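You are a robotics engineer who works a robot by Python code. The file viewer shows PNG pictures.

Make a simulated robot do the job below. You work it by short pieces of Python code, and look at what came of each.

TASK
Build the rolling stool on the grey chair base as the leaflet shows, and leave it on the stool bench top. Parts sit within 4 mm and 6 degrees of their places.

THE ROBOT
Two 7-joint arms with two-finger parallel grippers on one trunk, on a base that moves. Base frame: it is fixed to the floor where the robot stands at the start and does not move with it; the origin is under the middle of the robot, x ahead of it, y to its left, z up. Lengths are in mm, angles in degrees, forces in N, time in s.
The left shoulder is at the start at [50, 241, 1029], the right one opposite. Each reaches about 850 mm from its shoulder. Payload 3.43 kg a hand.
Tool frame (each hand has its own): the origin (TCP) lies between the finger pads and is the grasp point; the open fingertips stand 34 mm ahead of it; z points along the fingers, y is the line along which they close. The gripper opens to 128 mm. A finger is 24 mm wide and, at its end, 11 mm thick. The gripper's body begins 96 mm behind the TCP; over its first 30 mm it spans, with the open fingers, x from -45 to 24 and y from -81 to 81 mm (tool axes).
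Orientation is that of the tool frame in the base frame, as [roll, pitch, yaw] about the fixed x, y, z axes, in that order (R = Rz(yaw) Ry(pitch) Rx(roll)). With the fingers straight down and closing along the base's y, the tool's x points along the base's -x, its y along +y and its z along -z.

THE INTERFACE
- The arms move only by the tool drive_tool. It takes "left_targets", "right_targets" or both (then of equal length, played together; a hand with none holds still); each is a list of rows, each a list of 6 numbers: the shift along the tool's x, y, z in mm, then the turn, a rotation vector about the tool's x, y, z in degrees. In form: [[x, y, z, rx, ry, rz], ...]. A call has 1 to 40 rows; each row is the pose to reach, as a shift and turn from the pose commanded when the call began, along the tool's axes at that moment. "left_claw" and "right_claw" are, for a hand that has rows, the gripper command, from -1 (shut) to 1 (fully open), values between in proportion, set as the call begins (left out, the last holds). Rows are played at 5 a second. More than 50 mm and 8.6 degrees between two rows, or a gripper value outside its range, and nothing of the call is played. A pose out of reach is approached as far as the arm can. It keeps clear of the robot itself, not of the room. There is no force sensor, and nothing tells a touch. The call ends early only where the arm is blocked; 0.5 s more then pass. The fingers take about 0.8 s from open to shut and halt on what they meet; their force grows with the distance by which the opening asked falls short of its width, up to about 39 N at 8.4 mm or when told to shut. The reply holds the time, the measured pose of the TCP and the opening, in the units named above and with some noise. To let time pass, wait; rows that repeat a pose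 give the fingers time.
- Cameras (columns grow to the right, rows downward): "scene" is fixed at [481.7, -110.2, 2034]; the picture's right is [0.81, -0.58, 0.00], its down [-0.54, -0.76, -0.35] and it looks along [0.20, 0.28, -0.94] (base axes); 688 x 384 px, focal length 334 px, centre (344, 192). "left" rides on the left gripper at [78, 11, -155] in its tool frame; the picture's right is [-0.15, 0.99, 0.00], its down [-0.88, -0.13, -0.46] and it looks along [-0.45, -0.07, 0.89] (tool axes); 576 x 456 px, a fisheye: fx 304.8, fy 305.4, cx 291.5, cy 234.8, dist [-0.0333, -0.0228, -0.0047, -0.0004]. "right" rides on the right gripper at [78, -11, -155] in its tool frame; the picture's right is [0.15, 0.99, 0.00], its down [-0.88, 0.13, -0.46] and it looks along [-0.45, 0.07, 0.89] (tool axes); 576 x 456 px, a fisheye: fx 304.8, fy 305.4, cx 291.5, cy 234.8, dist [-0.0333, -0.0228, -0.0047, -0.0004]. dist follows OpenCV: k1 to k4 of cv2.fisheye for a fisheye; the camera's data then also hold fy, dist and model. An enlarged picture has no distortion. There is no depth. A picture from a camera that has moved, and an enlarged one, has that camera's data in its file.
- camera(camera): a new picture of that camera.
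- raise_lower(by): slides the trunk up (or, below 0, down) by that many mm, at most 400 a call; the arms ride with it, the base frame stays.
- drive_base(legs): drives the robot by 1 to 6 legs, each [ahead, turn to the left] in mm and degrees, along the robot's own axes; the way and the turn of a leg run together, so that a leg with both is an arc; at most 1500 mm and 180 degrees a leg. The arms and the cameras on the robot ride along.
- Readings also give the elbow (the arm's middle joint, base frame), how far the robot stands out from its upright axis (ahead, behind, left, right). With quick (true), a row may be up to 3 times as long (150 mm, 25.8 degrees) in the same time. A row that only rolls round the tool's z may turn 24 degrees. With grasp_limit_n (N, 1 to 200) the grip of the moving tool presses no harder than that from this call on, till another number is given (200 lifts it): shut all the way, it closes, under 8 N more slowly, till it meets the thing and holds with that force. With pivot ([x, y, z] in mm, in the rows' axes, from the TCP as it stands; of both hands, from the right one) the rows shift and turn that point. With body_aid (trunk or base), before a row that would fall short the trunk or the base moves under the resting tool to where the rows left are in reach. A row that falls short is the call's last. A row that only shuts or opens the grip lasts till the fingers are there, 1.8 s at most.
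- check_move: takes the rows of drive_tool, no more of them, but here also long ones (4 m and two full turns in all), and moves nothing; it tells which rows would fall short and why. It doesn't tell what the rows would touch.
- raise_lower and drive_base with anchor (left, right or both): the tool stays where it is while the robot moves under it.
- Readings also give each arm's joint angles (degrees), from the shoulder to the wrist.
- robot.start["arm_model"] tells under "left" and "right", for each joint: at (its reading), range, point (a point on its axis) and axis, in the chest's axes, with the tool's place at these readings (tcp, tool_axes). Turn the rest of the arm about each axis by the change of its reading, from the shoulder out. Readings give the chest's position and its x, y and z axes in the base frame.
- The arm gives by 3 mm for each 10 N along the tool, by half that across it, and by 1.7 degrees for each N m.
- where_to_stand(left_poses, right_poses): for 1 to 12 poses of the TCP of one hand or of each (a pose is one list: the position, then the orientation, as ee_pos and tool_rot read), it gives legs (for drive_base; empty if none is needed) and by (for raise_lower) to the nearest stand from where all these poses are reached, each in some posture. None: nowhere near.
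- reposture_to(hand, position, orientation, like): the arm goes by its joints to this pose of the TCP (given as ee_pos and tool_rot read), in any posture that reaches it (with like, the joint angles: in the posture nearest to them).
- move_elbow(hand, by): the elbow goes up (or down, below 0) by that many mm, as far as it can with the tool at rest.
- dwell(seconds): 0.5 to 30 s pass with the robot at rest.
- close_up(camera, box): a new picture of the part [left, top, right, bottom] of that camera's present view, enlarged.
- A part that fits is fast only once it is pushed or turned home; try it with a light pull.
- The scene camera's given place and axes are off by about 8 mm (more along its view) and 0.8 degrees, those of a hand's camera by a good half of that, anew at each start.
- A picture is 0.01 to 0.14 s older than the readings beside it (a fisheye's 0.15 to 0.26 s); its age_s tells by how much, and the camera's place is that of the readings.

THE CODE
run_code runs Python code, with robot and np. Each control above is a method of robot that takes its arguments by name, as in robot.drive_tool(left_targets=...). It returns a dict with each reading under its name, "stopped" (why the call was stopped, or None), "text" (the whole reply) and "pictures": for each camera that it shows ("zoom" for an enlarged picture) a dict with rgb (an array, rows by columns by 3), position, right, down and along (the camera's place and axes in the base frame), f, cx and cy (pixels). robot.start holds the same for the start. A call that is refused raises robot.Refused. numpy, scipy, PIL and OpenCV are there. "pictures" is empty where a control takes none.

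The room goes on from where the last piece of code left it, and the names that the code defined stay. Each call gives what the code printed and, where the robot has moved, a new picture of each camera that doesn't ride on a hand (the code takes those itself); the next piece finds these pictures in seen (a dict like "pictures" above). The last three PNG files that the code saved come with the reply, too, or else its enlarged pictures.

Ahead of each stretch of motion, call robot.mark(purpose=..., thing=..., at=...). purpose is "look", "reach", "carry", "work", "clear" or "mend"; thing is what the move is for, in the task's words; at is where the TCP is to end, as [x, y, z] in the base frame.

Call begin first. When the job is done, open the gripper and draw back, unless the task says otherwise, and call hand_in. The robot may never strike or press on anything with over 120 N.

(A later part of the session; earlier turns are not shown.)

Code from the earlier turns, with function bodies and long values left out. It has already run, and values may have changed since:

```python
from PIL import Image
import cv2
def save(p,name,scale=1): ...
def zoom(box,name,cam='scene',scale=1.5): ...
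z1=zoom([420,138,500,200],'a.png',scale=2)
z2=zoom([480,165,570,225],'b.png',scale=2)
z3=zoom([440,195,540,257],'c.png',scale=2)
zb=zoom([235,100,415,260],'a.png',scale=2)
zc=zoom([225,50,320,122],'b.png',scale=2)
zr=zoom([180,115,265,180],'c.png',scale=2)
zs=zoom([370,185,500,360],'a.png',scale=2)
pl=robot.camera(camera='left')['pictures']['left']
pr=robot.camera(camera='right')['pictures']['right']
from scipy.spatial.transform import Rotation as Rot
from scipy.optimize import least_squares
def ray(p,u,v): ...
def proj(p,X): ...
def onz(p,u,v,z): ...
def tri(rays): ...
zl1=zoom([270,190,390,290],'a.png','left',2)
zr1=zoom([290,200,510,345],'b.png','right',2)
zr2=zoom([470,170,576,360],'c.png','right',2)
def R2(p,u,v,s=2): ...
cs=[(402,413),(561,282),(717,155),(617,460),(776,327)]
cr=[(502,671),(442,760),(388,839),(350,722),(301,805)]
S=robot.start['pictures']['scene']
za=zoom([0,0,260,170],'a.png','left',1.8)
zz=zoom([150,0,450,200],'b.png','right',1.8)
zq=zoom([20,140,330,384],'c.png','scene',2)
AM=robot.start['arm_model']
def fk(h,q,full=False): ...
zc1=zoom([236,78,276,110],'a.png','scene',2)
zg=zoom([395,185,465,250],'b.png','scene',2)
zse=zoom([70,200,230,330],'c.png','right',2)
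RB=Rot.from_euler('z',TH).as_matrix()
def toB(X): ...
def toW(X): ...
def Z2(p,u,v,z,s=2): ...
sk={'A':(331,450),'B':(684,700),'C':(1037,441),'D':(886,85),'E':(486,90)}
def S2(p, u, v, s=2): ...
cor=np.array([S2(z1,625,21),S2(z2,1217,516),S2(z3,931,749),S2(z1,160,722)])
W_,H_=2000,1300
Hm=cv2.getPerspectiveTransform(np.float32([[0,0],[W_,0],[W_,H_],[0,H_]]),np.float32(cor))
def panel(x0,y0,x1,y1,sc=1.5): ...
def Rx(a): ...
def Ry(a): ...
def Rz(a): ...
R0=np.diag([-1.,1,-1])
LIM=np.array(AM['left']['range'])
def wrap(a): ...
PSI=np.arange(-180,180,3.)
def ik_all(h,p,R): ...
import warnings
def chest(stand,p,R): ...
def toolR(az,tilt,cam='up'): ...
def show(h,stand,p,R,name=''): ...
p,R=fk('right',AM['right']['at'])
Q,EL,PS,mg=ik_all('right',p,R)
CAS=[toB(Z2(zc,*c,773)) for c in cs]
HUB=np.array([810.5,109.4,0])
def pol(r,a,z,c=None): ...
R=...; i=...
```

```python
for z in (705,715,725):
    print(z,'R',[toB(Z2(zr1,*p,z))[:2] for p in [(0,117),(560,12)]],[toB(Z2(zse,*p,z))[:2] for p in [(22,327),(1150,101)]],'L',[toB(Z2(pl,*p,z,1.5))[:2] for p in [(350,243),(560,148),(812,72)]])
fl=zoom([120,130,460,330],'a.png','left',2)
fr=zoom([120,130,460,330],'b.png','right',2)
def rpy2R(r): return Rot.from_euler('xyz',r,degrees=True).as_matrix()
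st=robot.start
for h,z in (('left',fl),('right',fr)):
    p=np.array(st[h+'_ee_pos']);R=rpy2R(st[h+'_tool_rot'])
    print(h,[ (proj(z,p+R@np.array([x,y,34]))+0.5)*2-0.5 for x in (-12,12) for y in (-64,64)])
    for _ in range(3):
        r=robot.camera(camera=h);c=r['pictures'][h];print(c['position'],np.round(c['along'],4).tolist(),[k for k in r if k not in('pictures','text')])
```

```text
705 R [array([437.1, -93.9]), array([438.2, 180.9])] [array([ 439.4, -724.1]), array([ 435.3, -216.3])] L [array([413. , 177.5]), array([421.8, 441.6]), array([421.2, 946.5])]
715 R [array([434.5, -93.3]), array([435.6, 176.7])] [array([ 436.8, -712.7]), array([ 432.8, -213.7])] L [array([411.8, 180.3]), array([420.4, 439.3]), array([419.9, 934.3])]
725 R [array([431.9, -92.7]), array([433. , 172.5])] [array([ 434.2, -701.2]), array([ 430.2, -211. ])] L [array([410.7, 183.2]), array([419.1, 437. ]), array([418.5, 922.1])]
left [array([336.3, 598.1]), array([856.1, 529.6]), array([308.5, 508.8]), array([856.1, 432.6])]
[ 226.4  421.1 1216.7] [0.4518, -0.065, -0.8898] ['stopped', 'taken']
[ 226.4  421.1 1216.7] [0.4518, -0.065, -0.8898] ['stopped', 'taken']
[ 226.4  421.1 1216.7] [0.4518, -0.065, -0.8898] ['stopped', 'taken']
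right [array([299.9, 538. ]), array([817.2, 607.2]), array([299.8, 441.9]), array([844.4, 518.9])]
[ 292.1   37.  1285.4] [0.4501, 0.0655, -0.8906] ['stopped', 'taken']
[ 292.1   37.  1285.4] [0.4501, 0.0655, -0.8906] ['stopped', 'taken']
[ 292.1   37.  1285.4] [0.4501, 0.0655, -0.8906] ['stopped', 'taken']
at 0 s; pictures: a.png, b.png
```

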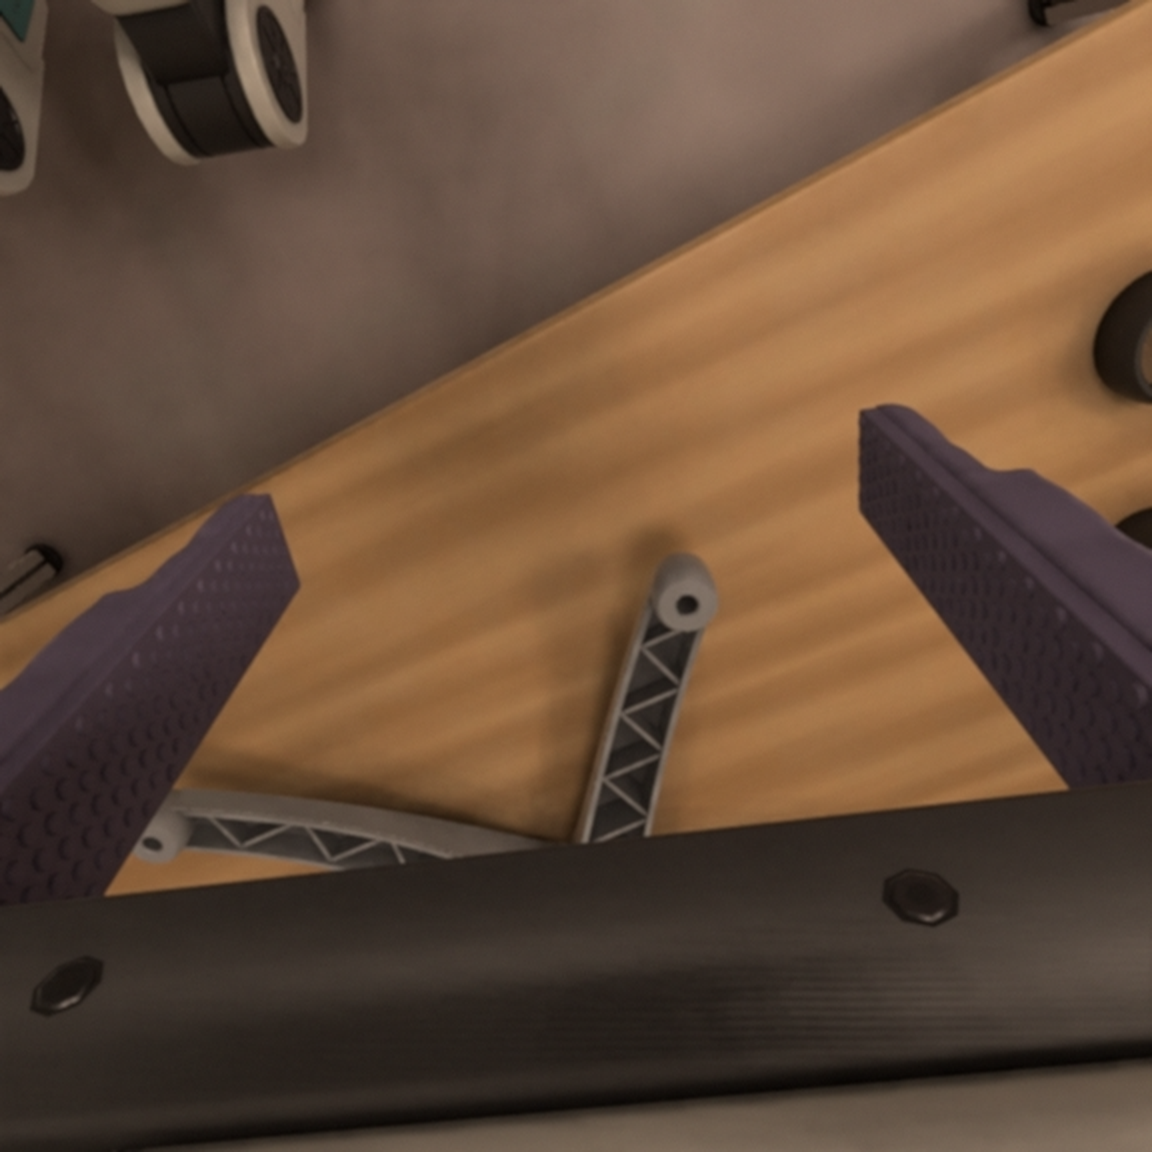

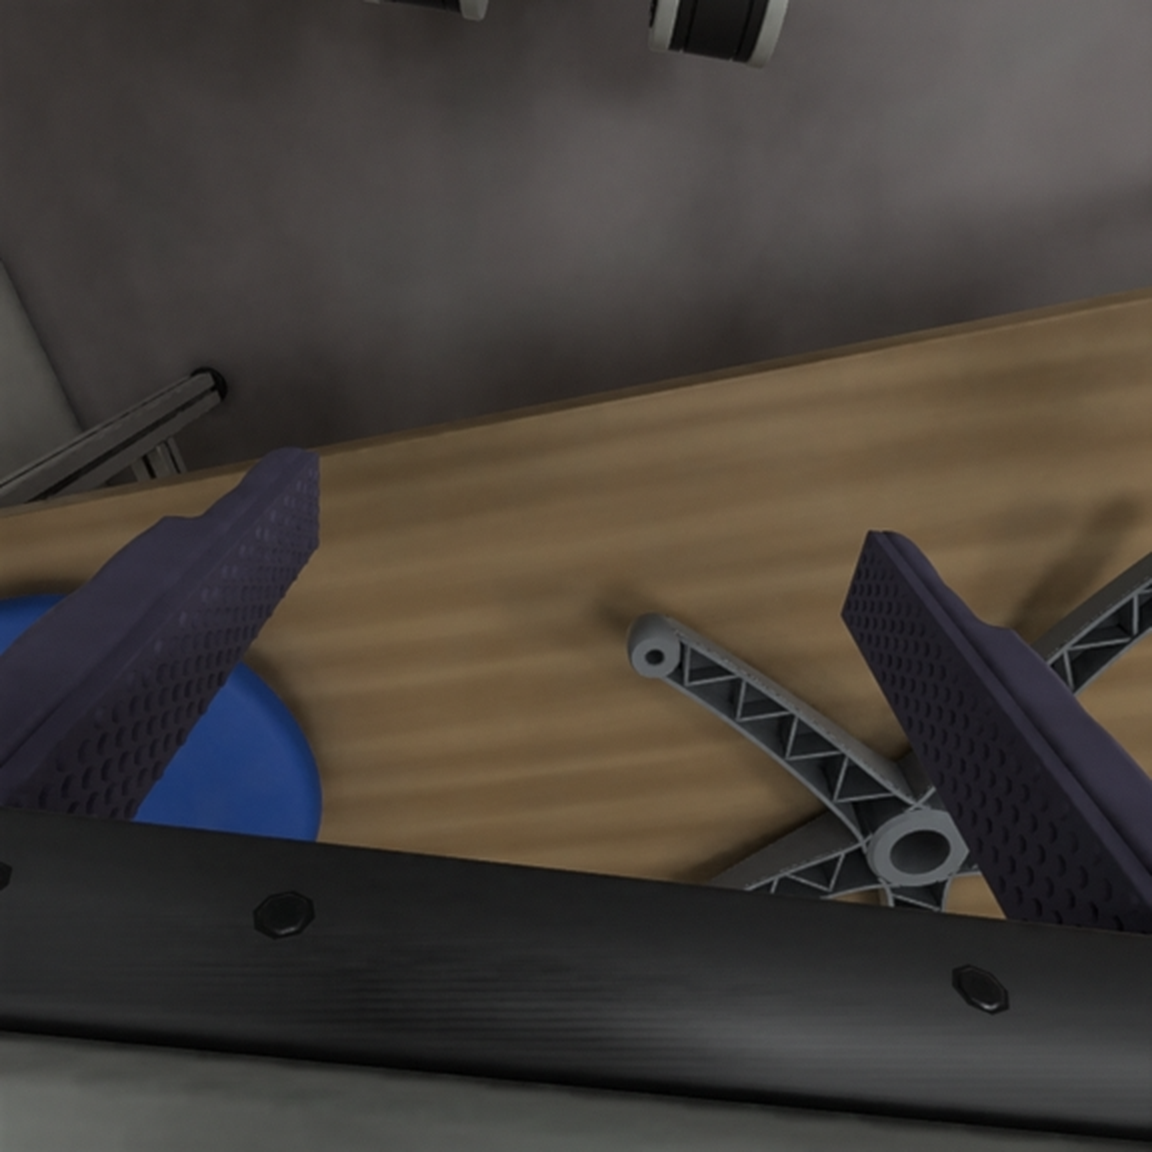

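```python
def mount(h):
    s=1 if h=='left' else -1
    al=Rz(8.3*s)@np.array([-np.sin(np.radians(27.1)),0,np.cos(np.radians(27.1))]);rt=Rz(8.3*s)@np.array([0,1.,0])
    return np.array([78,11.4*s,-155.]),np.stack([rt,np.cross(al,rt),al],1)
def axesM(p): 
    M=np.stack([p['right'],p['down'],p['along']],1);U,_,Vt=np.linalg.svd(M);return U@Vt
def tag(z,cam,parent):
    z['cam']=cam;z['Rc']=axesM(parent)
    if cam!='scene':
        t,M=mount(cam);Rt=z['Rc']@M.T;z['tool']=(parent['position']-Rt@t,Rt)
    return z
for z in (S,z1,z2,z3,zb,zc,zr,zs,zq,zc1,zg): tag(z,'scene',S)
for z in (pl,zl1,za,fl): tag(z,'left',pl)
for z in (pr,zr1,zr2,zz,zse,fr): tag(z,'right',pr)
CAL={c:np.zeros(6) for c in ('scene','left','right')}
def cor_(p,cal=None):
    c=(cal or CAL)[p['cam']];Rc=p['Rc'];D=Rc@Rot.from_rotvec(np.radians(c[3:])).as_matrix()@Rc.T
    q=dict(p);q['position']=p['position']+Rc@c[:3]
    for k in('right','down','along'):q[k]=D@p[k]
    return q
OBS=[]  # (pic,u,v,name,sigma px)
def ob(p,u,v,name,s=2,sg=1.0): OBS.append((p,(u+.5)/s-.5,(v+.5)/s-.5,name,sg))
for n,(u,v) in sk.items(): ob(zb,u,v,n,sg=0.5)
ob(zb,688,361,'hub',sg=.5);ob(zl1,541,561,'A');ob(zr1,901,327,'A');ob(zr1,103,457,'B');ob(zr1,1014,828,'E');ob(zr1,466,721,'hub');ob(fl,151,844,'B')
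ob(zr,748,190,'sleeve');ob(zr2,514,481,'sleeve')
for i,(a,b) in enumerate(zip(cs,cr)): ob(zc,*a,f'c{i}');ob(zr2,*b,f'c{i}')
for n,a,b in [('s1',(566,682),(715,275)),('s2',(514,741),(607,314)),('s3',(292,783),(304,254))]: ob(za,*a,n,1.8,1.5);ob(zz,*b,n,1.8,1.5)
ob(zz,615,65,'led',1.8,2);ob(zq,669,621,'led',2,1.5)
ob(zq,393,22,'cNL',2,1);ob(pl,812,72,'cNL',1.5,1.5)
ob(zse,22,327,'cNR');ob(pl,49,464,'cNR',1.5,1.5)
ob(S,244,32,'cFL',1,1);ob(zr2,665,815,'cFL')
for z,pp in ((fl,[(300,585),(860,511),(270,494),(860,411)]),(fr,[(319,547),(842,613),(319,455),(868,532)])):
    for (u,v),n in zip(pp,['T--','T-+','T+-','T++']): ob(z,u,v,n)
ob(fl,67,986,'Ts-');ob(fl,921,897,'Ts+');ob(fr,284,914,'Ts-');ob(fr,981,989,'Ts+')
ob(zse,405,869,'TS-');ob(zse,940,927,'Ts-');ob(zr1,547,911,'Ts+');ob(zr1,912,949,'TS+');ob(pl,112,518,'TS-',1.5);ob(pl,744,464,'TS+',1.5)
PTS={}
def BA(verbose=True,pose_sig=(0.5,0.06)):
    names=sorted({o[3] for o in OBS if o[3][0]!='T'})
    for n in names:
        if n not in PTS:
            rs=[ray(cor_(o[0]),o[1],o[2]) for o in OBS if o[3]==n]
            PTS[n]=tri(rs)[0] if len(rs)>1 else rs[0][0]+rs[0][1]*(826-rs[0][0][2])/rs[0][1][2]
    keys=sorted({(o[0]['cam'],tuple(np.round(o[0]['tool'][0],2))) for o in OBS if o[0]['cam']!='scene'})
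    x0=np.hstack([CAL['scene'],CAL['left'],CAL['right'],[12,64,34,24,25,-105,55],np.zeros(6*len(keys))]+[PTS[n] for n in names])
    n0=25+6*len(keys)
    def res(x,det=False):
        cal={'scene':x[:6],'left':x[6:12],'right':x[12:18]};g=x[18:25];P=dict(zip(names,x[n0:].reshape(-1,3)));r=[];cache={}
        for p,u,v,n,sg in OBS:
            if id(p) not in cache: cache[id(p)]=cor_(p,cal)
            q=cache[id(p)]
            if n[0]=='T':
                sy=1 if n[2]=='+' else -1
                t=[g[3],sy*g[4],g[5]] if n[1]=='s' else [g[3],sy*g[6],g[5]] if n[1]=='S' else [g[0]*(1 if n[1]=='+' else -1),sy*g[1],g[2]]
                X=p['tool'][0]+p['tool'][1]@np.array(t)
            else:
                X=P[n]
                if p['cam']!='scene':
                    j=25+6*keys.index((p['cam'],tuple(np.round(p['tool'][0],2))));e=x[j:j+6]
                    X=X-e[:3]-np.cross(np.radians(e[3:]),X-p['tool'][0])
            r+=list((proj(q,X)-[u,v])/sg)
        if det: return np.array(r).reshape(-1,2)
        r+=list(x[:6]/[8,8,16,.6,.6,.6])+list(x[6:12]/[4,4,9,.4,.4,.4])+list(x[12:18]/[4,4,9,.4,.4,.4])+list((g-[12,64,34,24,25,-105,55])/[1,.5,1,3,20,20,20])
        r+=list((x[25:n0].reshape(-1,6)/([pose_sig[0]]*3+[pose_sig[1]]*3)).ravel())
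        if all(k in P for k in 'ABCDE'):
            K=np.array([P[k] for k in 'ABCDE']);c=K.mean(0);d=np.linalg.norm(K-np.roll(K,1,0),axis=1);rr=np.linalg.norm(K-c,axis=1)
            r+=list((K[:,2]-c[2])/.3)+list((d-d.mean())/.2)+list((rr-rr.mean())/.2)+list((P['hub'][:2]-c[:2])/.2)
        for grp in ([f'c{i}' for i in range(5)],['cNL','cNR','cFL'],['s1','s2','s3']):
            zz_=np.array([P[k][2] for k in grp if k in P]);r+=list((zz_-zz_.mean())/.3)
        return np.array(r)
    s=least_squares(res,x0,loss='soft_l1',f_scale=2,x_scale='jac');x=s.x
    CAL.update(scene=x[:6],left=x[6:12],right=x[12:18]);PTS.update(zip(names,x[n0:].reshape(-1,3)))
    sd=np.sqrt(np.diag(np.linalg.inv(s.jac.T@s.jac)))
    if verbose:
        for i,c in enumerate(CAL): print(c,np.round(CAL[c],2).tolist(),'+-',np.round(sd[6*i:6*i+6],2).tolist())
        print('g',x[18:25],'cost',s.cost,len(OBS))
        print('pose errs',np.round(x[25:n0].reshape(-1,6),2).tolist())
        print('bad',[(o[0]['cam'],o[3],np.round(e,1).tolist()) for o,e in zip(OBS,res(x,True)) if np.abs(e).max()>2])
        for i,n in enumerate(names): print(n,toB(PTS[n]),sd[n0+3*i:n0+3*i+3])
BA()
```

```text
scene [0.02, 2.02, 5.64, -0.22, 0.26, 0.08] +- [4.32, 4.78, 4.39, 0.2, 0.19, 0.15]
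left [3.72, 2.66, 14.45, -0.48, -0.02, 0.0] +- [0.42, 0.85, 1.72, 0.22, 0.12, 0.1]
right [-1.27, -3.37, 1.06, -0.24, -0.26, -0.12] +- [0.39, 0.85, 1.82, 0.2, 0.11, 0.07]
g [  11.3   64.1   33.8   22.6   29.3 -103.    53.4] cost 9.528671416064515 56
pose errs [[-0.21, -0.03, -0.08, -0.01, 0.01, 0.0], [0.21, 0.04, 0.09, 0.02, -0.03, -0.02]]
bad []
A [568.9 273.6 824.2] [1.6 0.9 2.6]
B [569.1 -74.3 824.1] [1.9 1.  2.6]
C [ 899.9 -181.7  824.1] [2.9 1.5 2.6]
D [1104.3   99.8  824.1] [3.3 1.6 2.6]
E [899.7 381.2 824.1] [2.5 1.7 2.6]
c0 [945.6 642.8 773.4] [3. 4. 4.]
c1 [1036.   631.1  773.4] [3.4 4.  4. ]
c2 [1126.8  618.9  773.4] [3.8 4.2 4. ]
c3 [979.8 552.9 773.4] [3.1 3.6 4. ]
c4 [1070.9  541.   773.4] [3.5 3.7 4. ]
cFL [1225.9  915.8  718.5] [ 6.6 12.4  7.1]
cNL [431.  912.3 718.5] [3.4 8.  7.1]
cNR [ 435.4 -714.6  718.5] [4.8 8.  7.1]
hub [808.4  99.7 781.2] [2.3 1.  3. ]
led [ 159.6   -1.2 1011.6] [ 6.8  1.5 13.6]
s1 [153.4  82.4 827.8] [1.6 1.3 2.7]
s2 [157.6  28.1 827.8] [1.5 1.3 2.7]
s3 [ 106.5 -117.3  827.8] [1.6 1.6 2.7]
sleeve [722.9 529.6 823.8] [2.2 3.3 3.7]
at 0 s; pictures: none, as the robot has not moved
```

```python
LAST={}
def rd(r,pr=True):
    LAST.update({k:v for k,v in r.items() if k not in('pictures','text')})
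    if pr:
        x,y,hd=LAST['robot x, y, heading'];b=toB([x,y,0])
        print('t',LAST['clock'],'stop',r['stopped'],'stand',b[:2],round(hd-19.3,1),'chest',toB(LAST['chest position']))
        for h in('left','right'): print('  ',h,toB(LAST[h+'_ee_pos']),'w',LAST[h+'_grip_width'],'q',np.round(LAST[h+'_joint angles']).astype(int).tolist())
    return r
def meas(h): return toB(LAST[h+'_ee_pos']),RB.T@rpy2R(LAST[h+'_tool_rot'])
def mark(purpose,thing,atB): robot.mark(purpose=purpose,thing=thing,at=[float(x) for x in np.round(toW(atB),0)])
PAR={'scene':S}
def snap(h,name=None,scale=1.5):
    p=robot.camera(camera=h)['pictures'][h];tag(p,h,p if h!='scene' else S)
    if h!='scene':PAR[h]=p
    if name: save(p,name,scale)
    return p
def zoomc(cam,box,name=None,scale=2):
    z=robot.close_up(camera=cam,box=[float(b) for b in box])['pictures']['zoom'];tag(z,cam,PAR[cam])
    if name: save(z,name,scale)
    return z
def look(cam,XB,half,name=None,scale=2):
    """enlarge about a bench-frame point, half = half width in mm"""
    P=cor_(PAR[cam]);X=toW(XB);c=proj(P,X);d=np.linalg.norm(X-P['position']);hp=half/d*P['f']
    Wd,Ht=(688,384) if cam=='scene' else (576,456)
    return zoomc(cam,[max(0,c[0]-hp),max(0,c[1]-hp),min(Wd,c[0]+hp),min(Ht,c[1]+hp)],name,scale)
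mark('reach','castors in the tray',[660,680,1061])
r=rd(robot.drive_base(legs=[[0,85],[333,0]]))
print(r['text'])
L1=snap('left','a.png');R1=snap('right','b.png')
```

```text
t 6.1 stop None stand [130.9 305.5] 66.5 chest [ 134.4  304.8 1028.9]
   left [-119.7  746.6 1062.6] w 127.9 q [13, 125, 13, 104, 131, -105, 20]
   right [ 239.3  662.  1130.4] w 128.0 q [130, -3, -78, 61, 123, -115, 75]
clock: 6.1
left_ee_pos: [-359.7, 665.1, 1062.6]
left_tool_rot: [180.0, 0.1, -94.2]
left_grip_width: 127.9
left_joint angles: [13.2, 124.8, 13.0, 104.2, 131.2, -104.6, 19.8]
left_elbow: [-464.2, 395.2, 1209.3]
right_ee_pos: [7.0, 703.9, 1130.4]
right_tool_rot: [180.0, 0.2, -94.4]
right_grip_width: 128.0
right_joint angles: [129.6, -2.7, -78.1, 60.6, 122.8, -115.2, 75.1]
right_elbow: [256.5, 600.6, 1229.6]
trunk travel left (down, up): [-200.0, 201.0]
robot x, y, heading: [22.6, 331.6, 85.8]
stands out: [415.0, 280.0, 564.0, 294.0]
chest position: [26.1, 332.1, 1028.9]
chest axes: [[0.077, 0.997, -0.0002], [-0.997, 0.077, 0.0], [0.0, 0.0002, 1.0]]
at 6 s; pictures: scene, a.png, b.png
```

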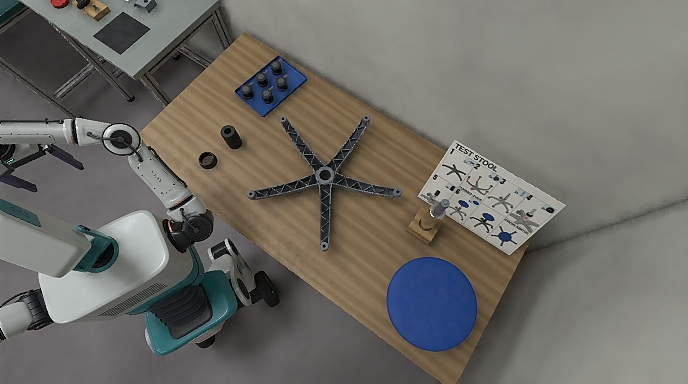

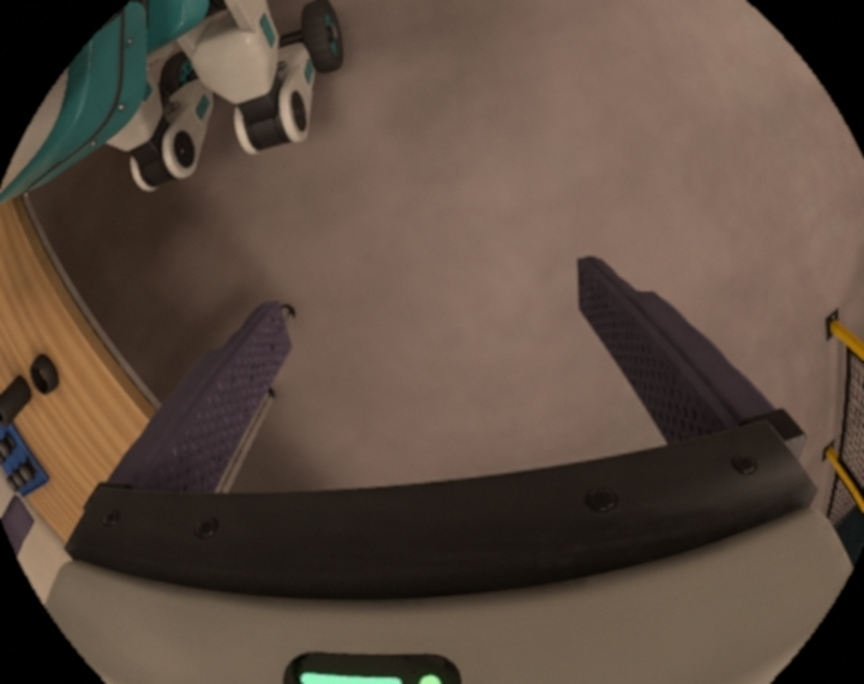

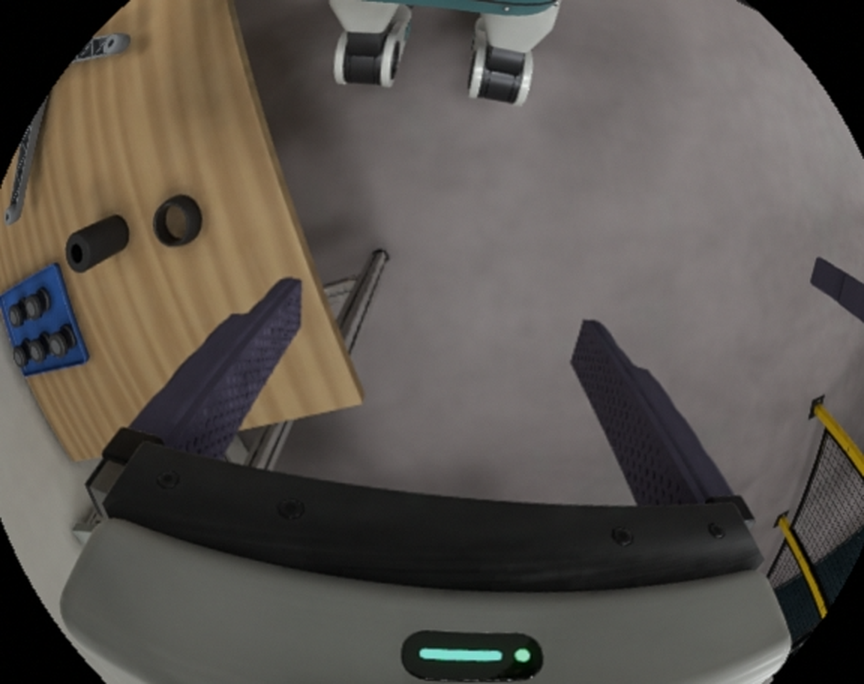

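```python
r1a=zoomc('right',[0,120,150,270],'a.png')
r1b=zoomc('right',[0,0,280,300],'b.png')
s1=zoomc('scene',[130,220,300,365],'c.png')
```

```text
at 6 s; pictures: a.png, b.png, c.png
```

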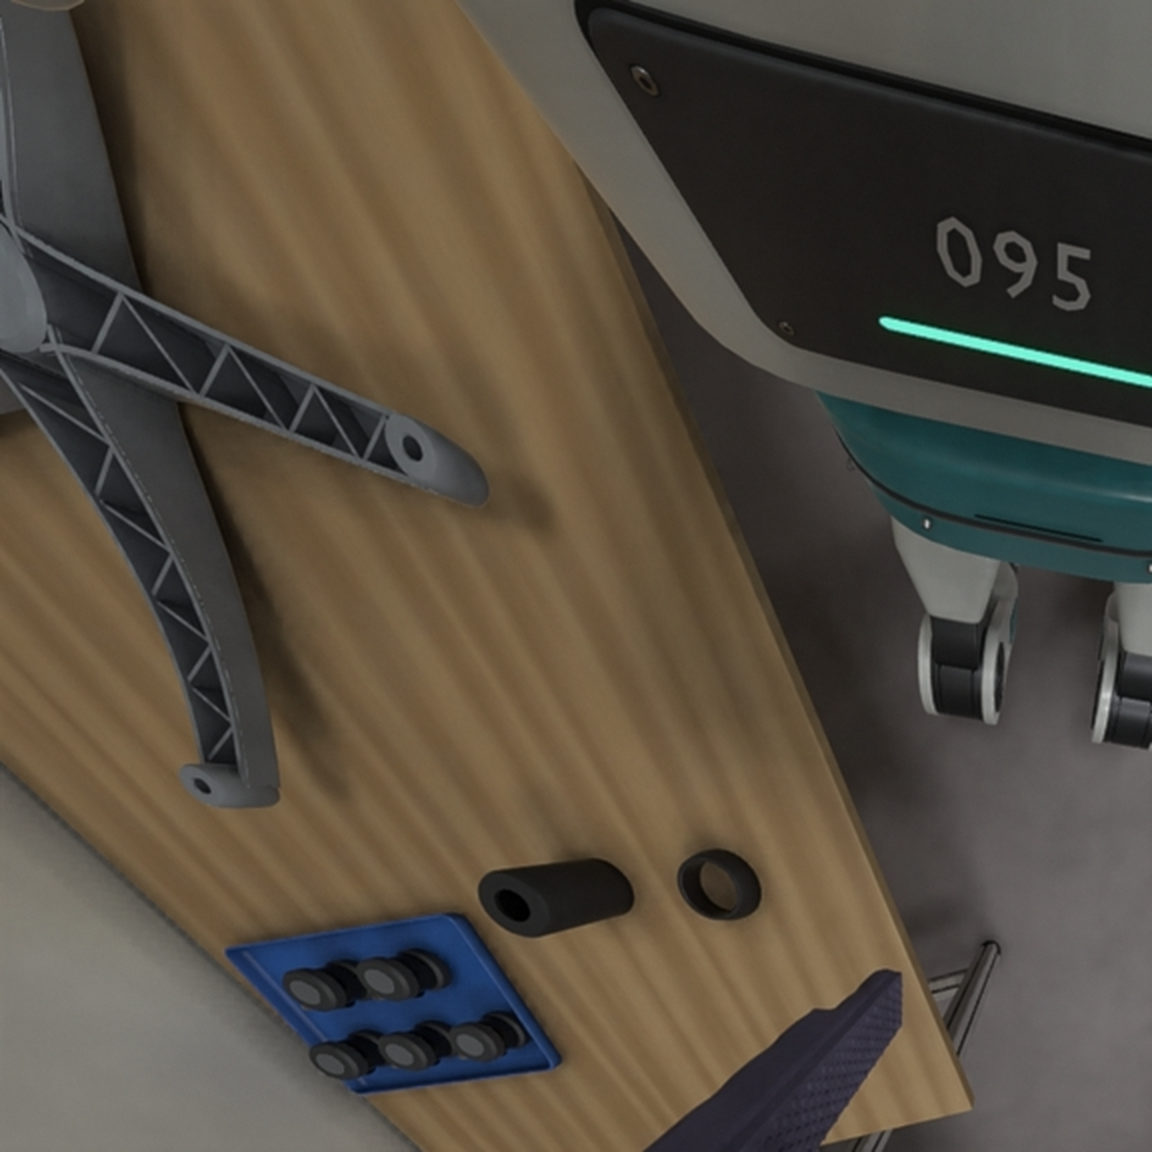

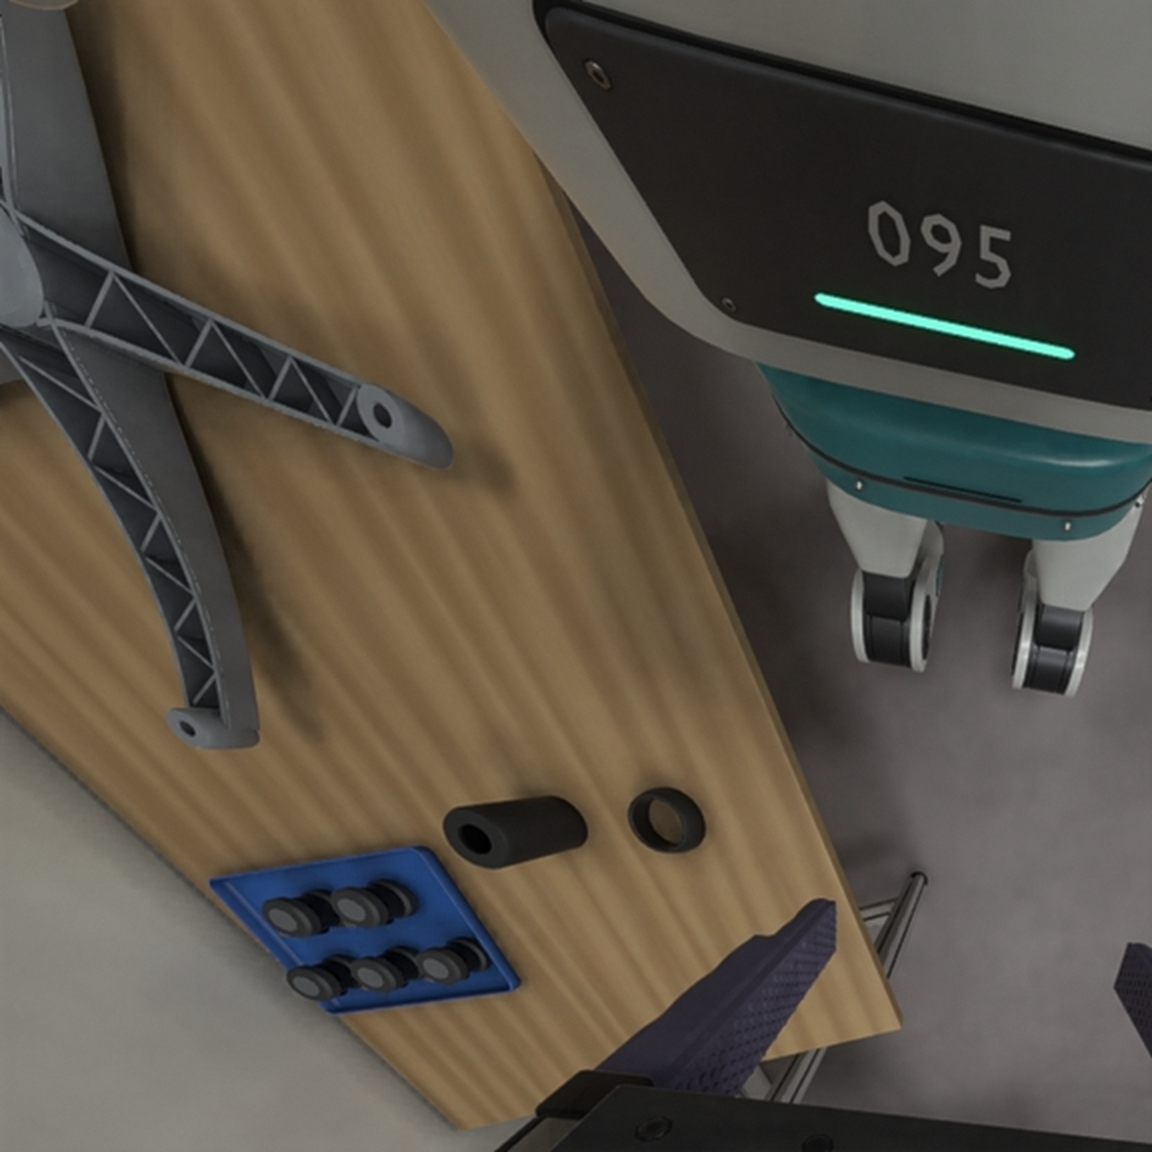

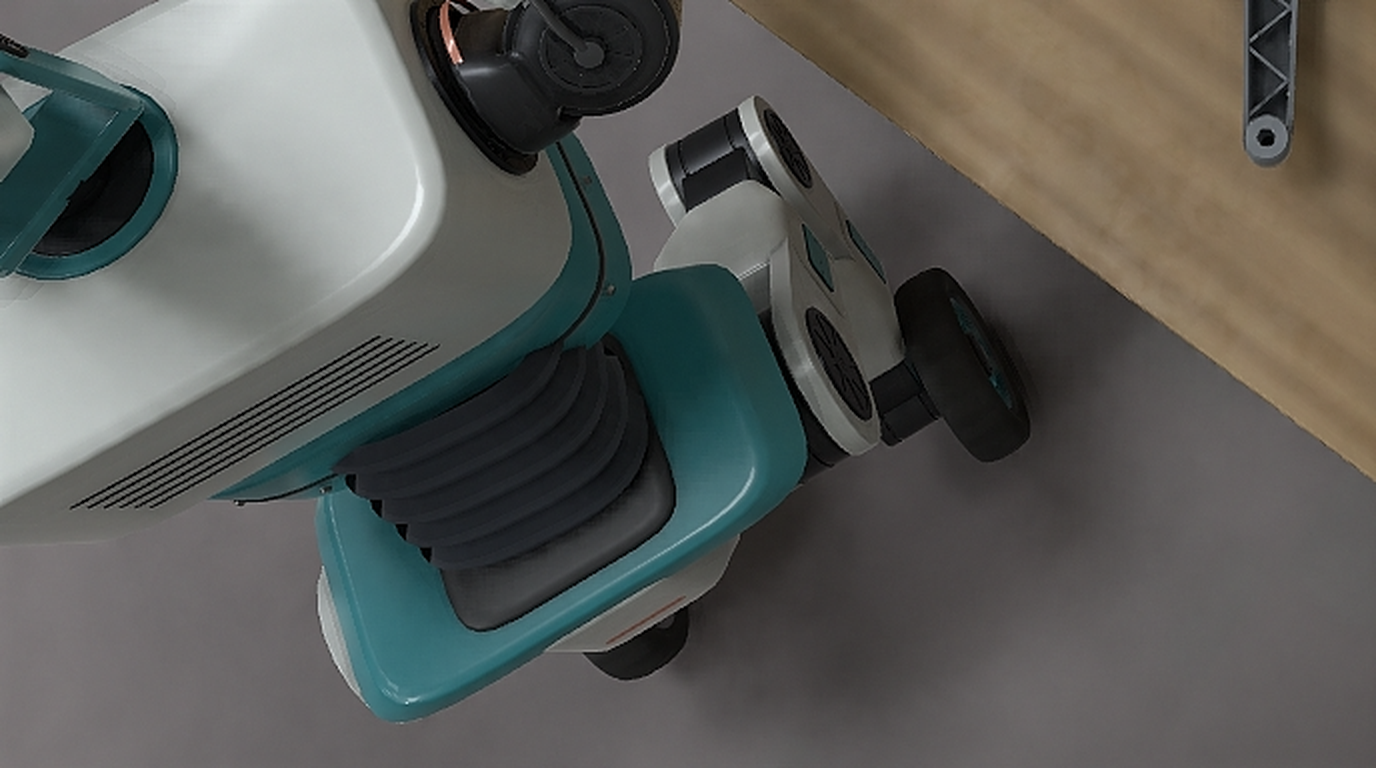

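```python
for n,(u,v) in {'A':(412,447),'E':(201,786),'sleeve':(512,905),'c0':(474,1043),'c1':(399,1052),'c2':(330,1061),'c3':(377,977),'c4':(304,990),'cNL':(970,1109)}.items(): ob(r1a,u,v,n)
ob(r1b,459,1130,'cFL')
mark('reach','castors in the tray',[665,680,1061])
r=rd(robot.drive_base(legs=[[161,-81.4]]))
L2=snap('left','a.png');R2_=snap('right','b.png')
```

```text
t 10.1 stop None stand [269.9 364.6] -15.3 chest [ 267.8  368.4 1028.3]
   left [ 666.9  685.1 1063.2] w 127.9 q [13, 125, 13, 104, 131, -105, 20]
   right [ 635.8  315.8 1130.9] w 128.0 q [130, -3, -78, 61, 123, -115, 75]
at 10 s; pictures: scene, a.png, b.png
```

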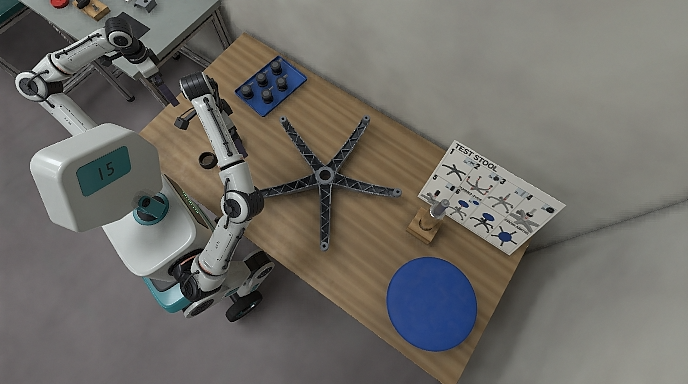

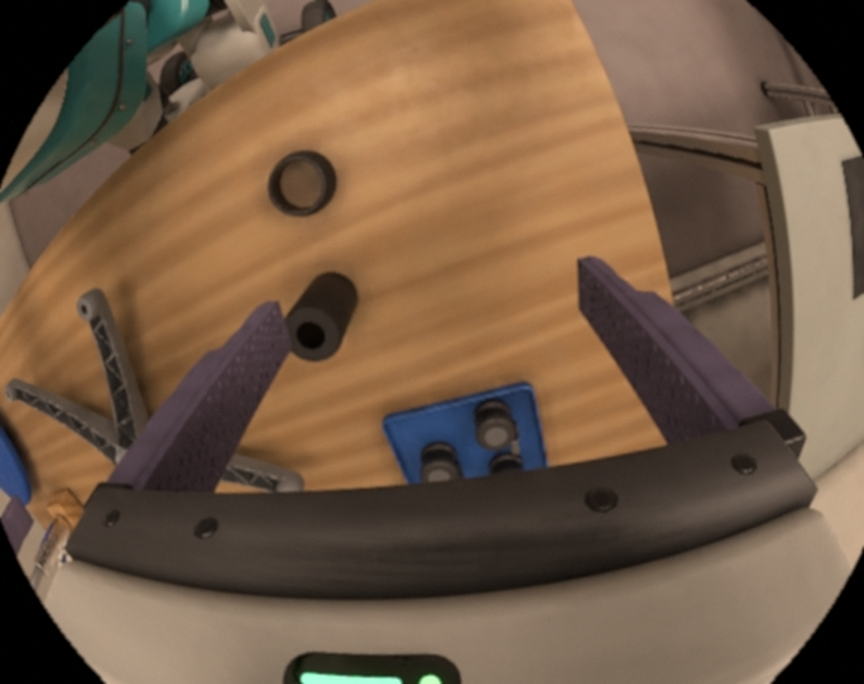

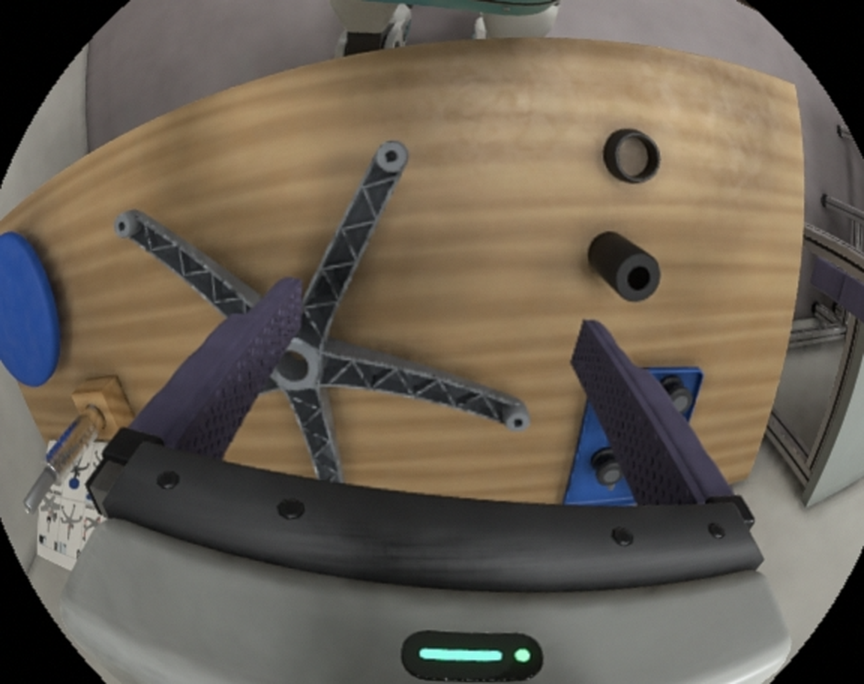

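```python
def rect(p,C,half,res=0.15,ax=None):
    """warp onto plane through bench point C; image right = ax[0], down = ax[1] (default -v, -u)"""
    e1,e2=ax if ax is not None else (np.array([0,-1.,0]),np.array([-1.,0,0]))
    g=np.arange(-half,half+1e-6,res);A,B=np.meshgrid(g,g)
    X=np.asarray(C)+A[...,None]*e1+B[...,None]*e2
    m=proj(cor_(p),toW(X)).astype(np.float32)
    return cv2.remap(p['rgb'],m[...,0],m[...,1],cv2.INTER_CUBIC),X
def fitcirc(p,C,r0,pol_=1,search=5,half=None,ax=None,tol=0.18):
    """circle of radius ~r0 about C in the plane; pol_=+1 if brighter outside"""
    half=half or r0+search+4;res=max(0.1,half/200)
    im,X=rect(p,C,half,res,ax);g=cv2.GaussianBlur(im.astype(np.float32).mean(2),(0,0),0.25/res);n=g.shape[0];c0=half/res
    an=np.linspace(0,2*np.pi,72,endpoint=False);cs_,sn=np.cos(an),np.sin(an)
    def samp(cx,cy,r): return cv2.remap(g,(cx+r*cs_).astype(np.float32),(cy+r*sn).astype(np.float32),cv2.INTER_LINEAR)
    o=np.arange(-search,search+.01,0.4)/res;CX,CY=[a.reshape(-1,1)+c0 for a in np.meshgrid(o,o)]
    sc=np.tanh(pol_*np.log((samp(CX,CY,(r0*1.1+.4)/res)+3)/(samp(CX,CY,(r0*.9-.4)/res)+3))*3).sum(1);i=np.argmax(sc);cx,cy=CX[i,0],CY[i,0]
    for it in range(2):
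        rr=(np.arange(r0*(1-tol)-.5,r0*(1+tol)+.5,res/2)/res)[:,None];G=samp(cx,cy,rr);dG=pol_*np.gradient(G,axis=0);k=dG.argmax(0);w=dG.max(0)
        ok=w>0.3*np.median(w);px=cx+rr[k,0]*cs_;py=cy+rr[k,0]*sn
        s=least_squares(lambda x:(np.hypot(px[ok]-x[0],py[ok]-x[1])-x[2])*res,[cx,cy,r0/res],loss='cauchy',f_scale=0.15);cx,cy,r=s.x
    e1=(X[0,1]-X[0,0]);e2=(X[1,0]-X[0,0]);Xc=X[0,0]+cx*e1+cy*e2
    vis=im.copy();cv2.circle(vis,(int(round(cx*16)),int(round(cy*16))),int(r*16),(255,0,0),1,cv2.LINE_AA,4)
    return Xc,r*res,float(np.median(np.abs(s.fun))),cv2.resize(vis,(300,300))
def sheet(ims,name,cols=4):
    ims=list(ims)
    while len(ims)%cols: ims.append(np.zeros_like(ims[0]))
    Image.fromarray(np.vstack([np.hstack(ims[i:i+cols]) for i in range(0,len(ims),cols)])).save(name)
RAD={**{k:(5.9,1) for k in 'ABCDE'},**{f'c{i}':(14,-1) for i in range(5)},'sleeve':(15,1),'hub':(23.5,1)}
def auto(cam,names,search=5):
    out=[]
    for n in names:
        C=toB(PTS[n]);z=look(cam,C,RAD[n][0]+28);Xc,r,e,vis=fitcirc(z,C,*RAD[n],search=search)
        uv=proj(cor_(z),toW(Xc));print(cam,n,'d',(Xc-C)[:2],'r',round(r,2),'e',round(e,2))
        sg=max(0.5,0.15*z['f']/np.linalg.norm(toW(Xc)-z['position']))
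        cv2.putText(vis,cam[0]+n,(5,20),0,0.7,(255,255,0),2);out.append(((z,uv[0],uv[1],n,sg),vis))
    return out
BA(False)
o1=auto('right',['A','B','E','sleeve','c3'],8)+auto('left',['A','B','sleeve','c0','c3'],8)+auto('scene',['B','C','D','E','c0','c1','c2','c3','c4','hub'])
sheet([v for _,v in o1],'a.png',5)
look('right',[640,-500,760],220,'b.png');look('right',[885,-335,860],190,'c.png')
```

```text
right A d [-0.6  1. ] r 5.74 e 0.01
right B d [ 0.6 -0.4] r 5.76 e 0.03
right E d [-0.2  2.5] r 5.73 e 0.04
right sleeve d [-0.8  2.8] r 14.93 e 0.03
right c3 d [4.2 0.5] r 13.06 e 1.14
left A d [0.5 0.3] r 5.68 e 0.04
left B d [ 1.3 -0. ] r 5.5 e 0.15
left sleeve d [0.3 0.5] r 14.89 e 0.02
left c0 d [0.5 1.3] r 13.82 e 0.04
left c3 d [0.6 2.3] r 13.8 e 0.07
scene B d [-0. -1.] r 5.72 e 0.05
scene C d [ 0. -1.] r 5.78 e 0.06
scene D d [-0.4 -1.2] r 5.78 e 0.05
scene E d [-0.4 -1.4] r 5.74 e 0.06
scene c0 d [ 0. -1.] r 13.71 e 0.08
scene c1 d [ 0.1 -0.6] r 13.69 e 0.06
scene c2 d [ 0.1 -0.1] r 13.74 e 0.06
scene c3 d [0.1 0. ] r 13.71 e 0.08
scene c4 d [-0.3 -0.1] r 13.71 e 0.08
scene hub d [ 0.7 -0.4] r 23.36 e 0.04
at 10 s; pictures: a.png, b.png, c.png
```

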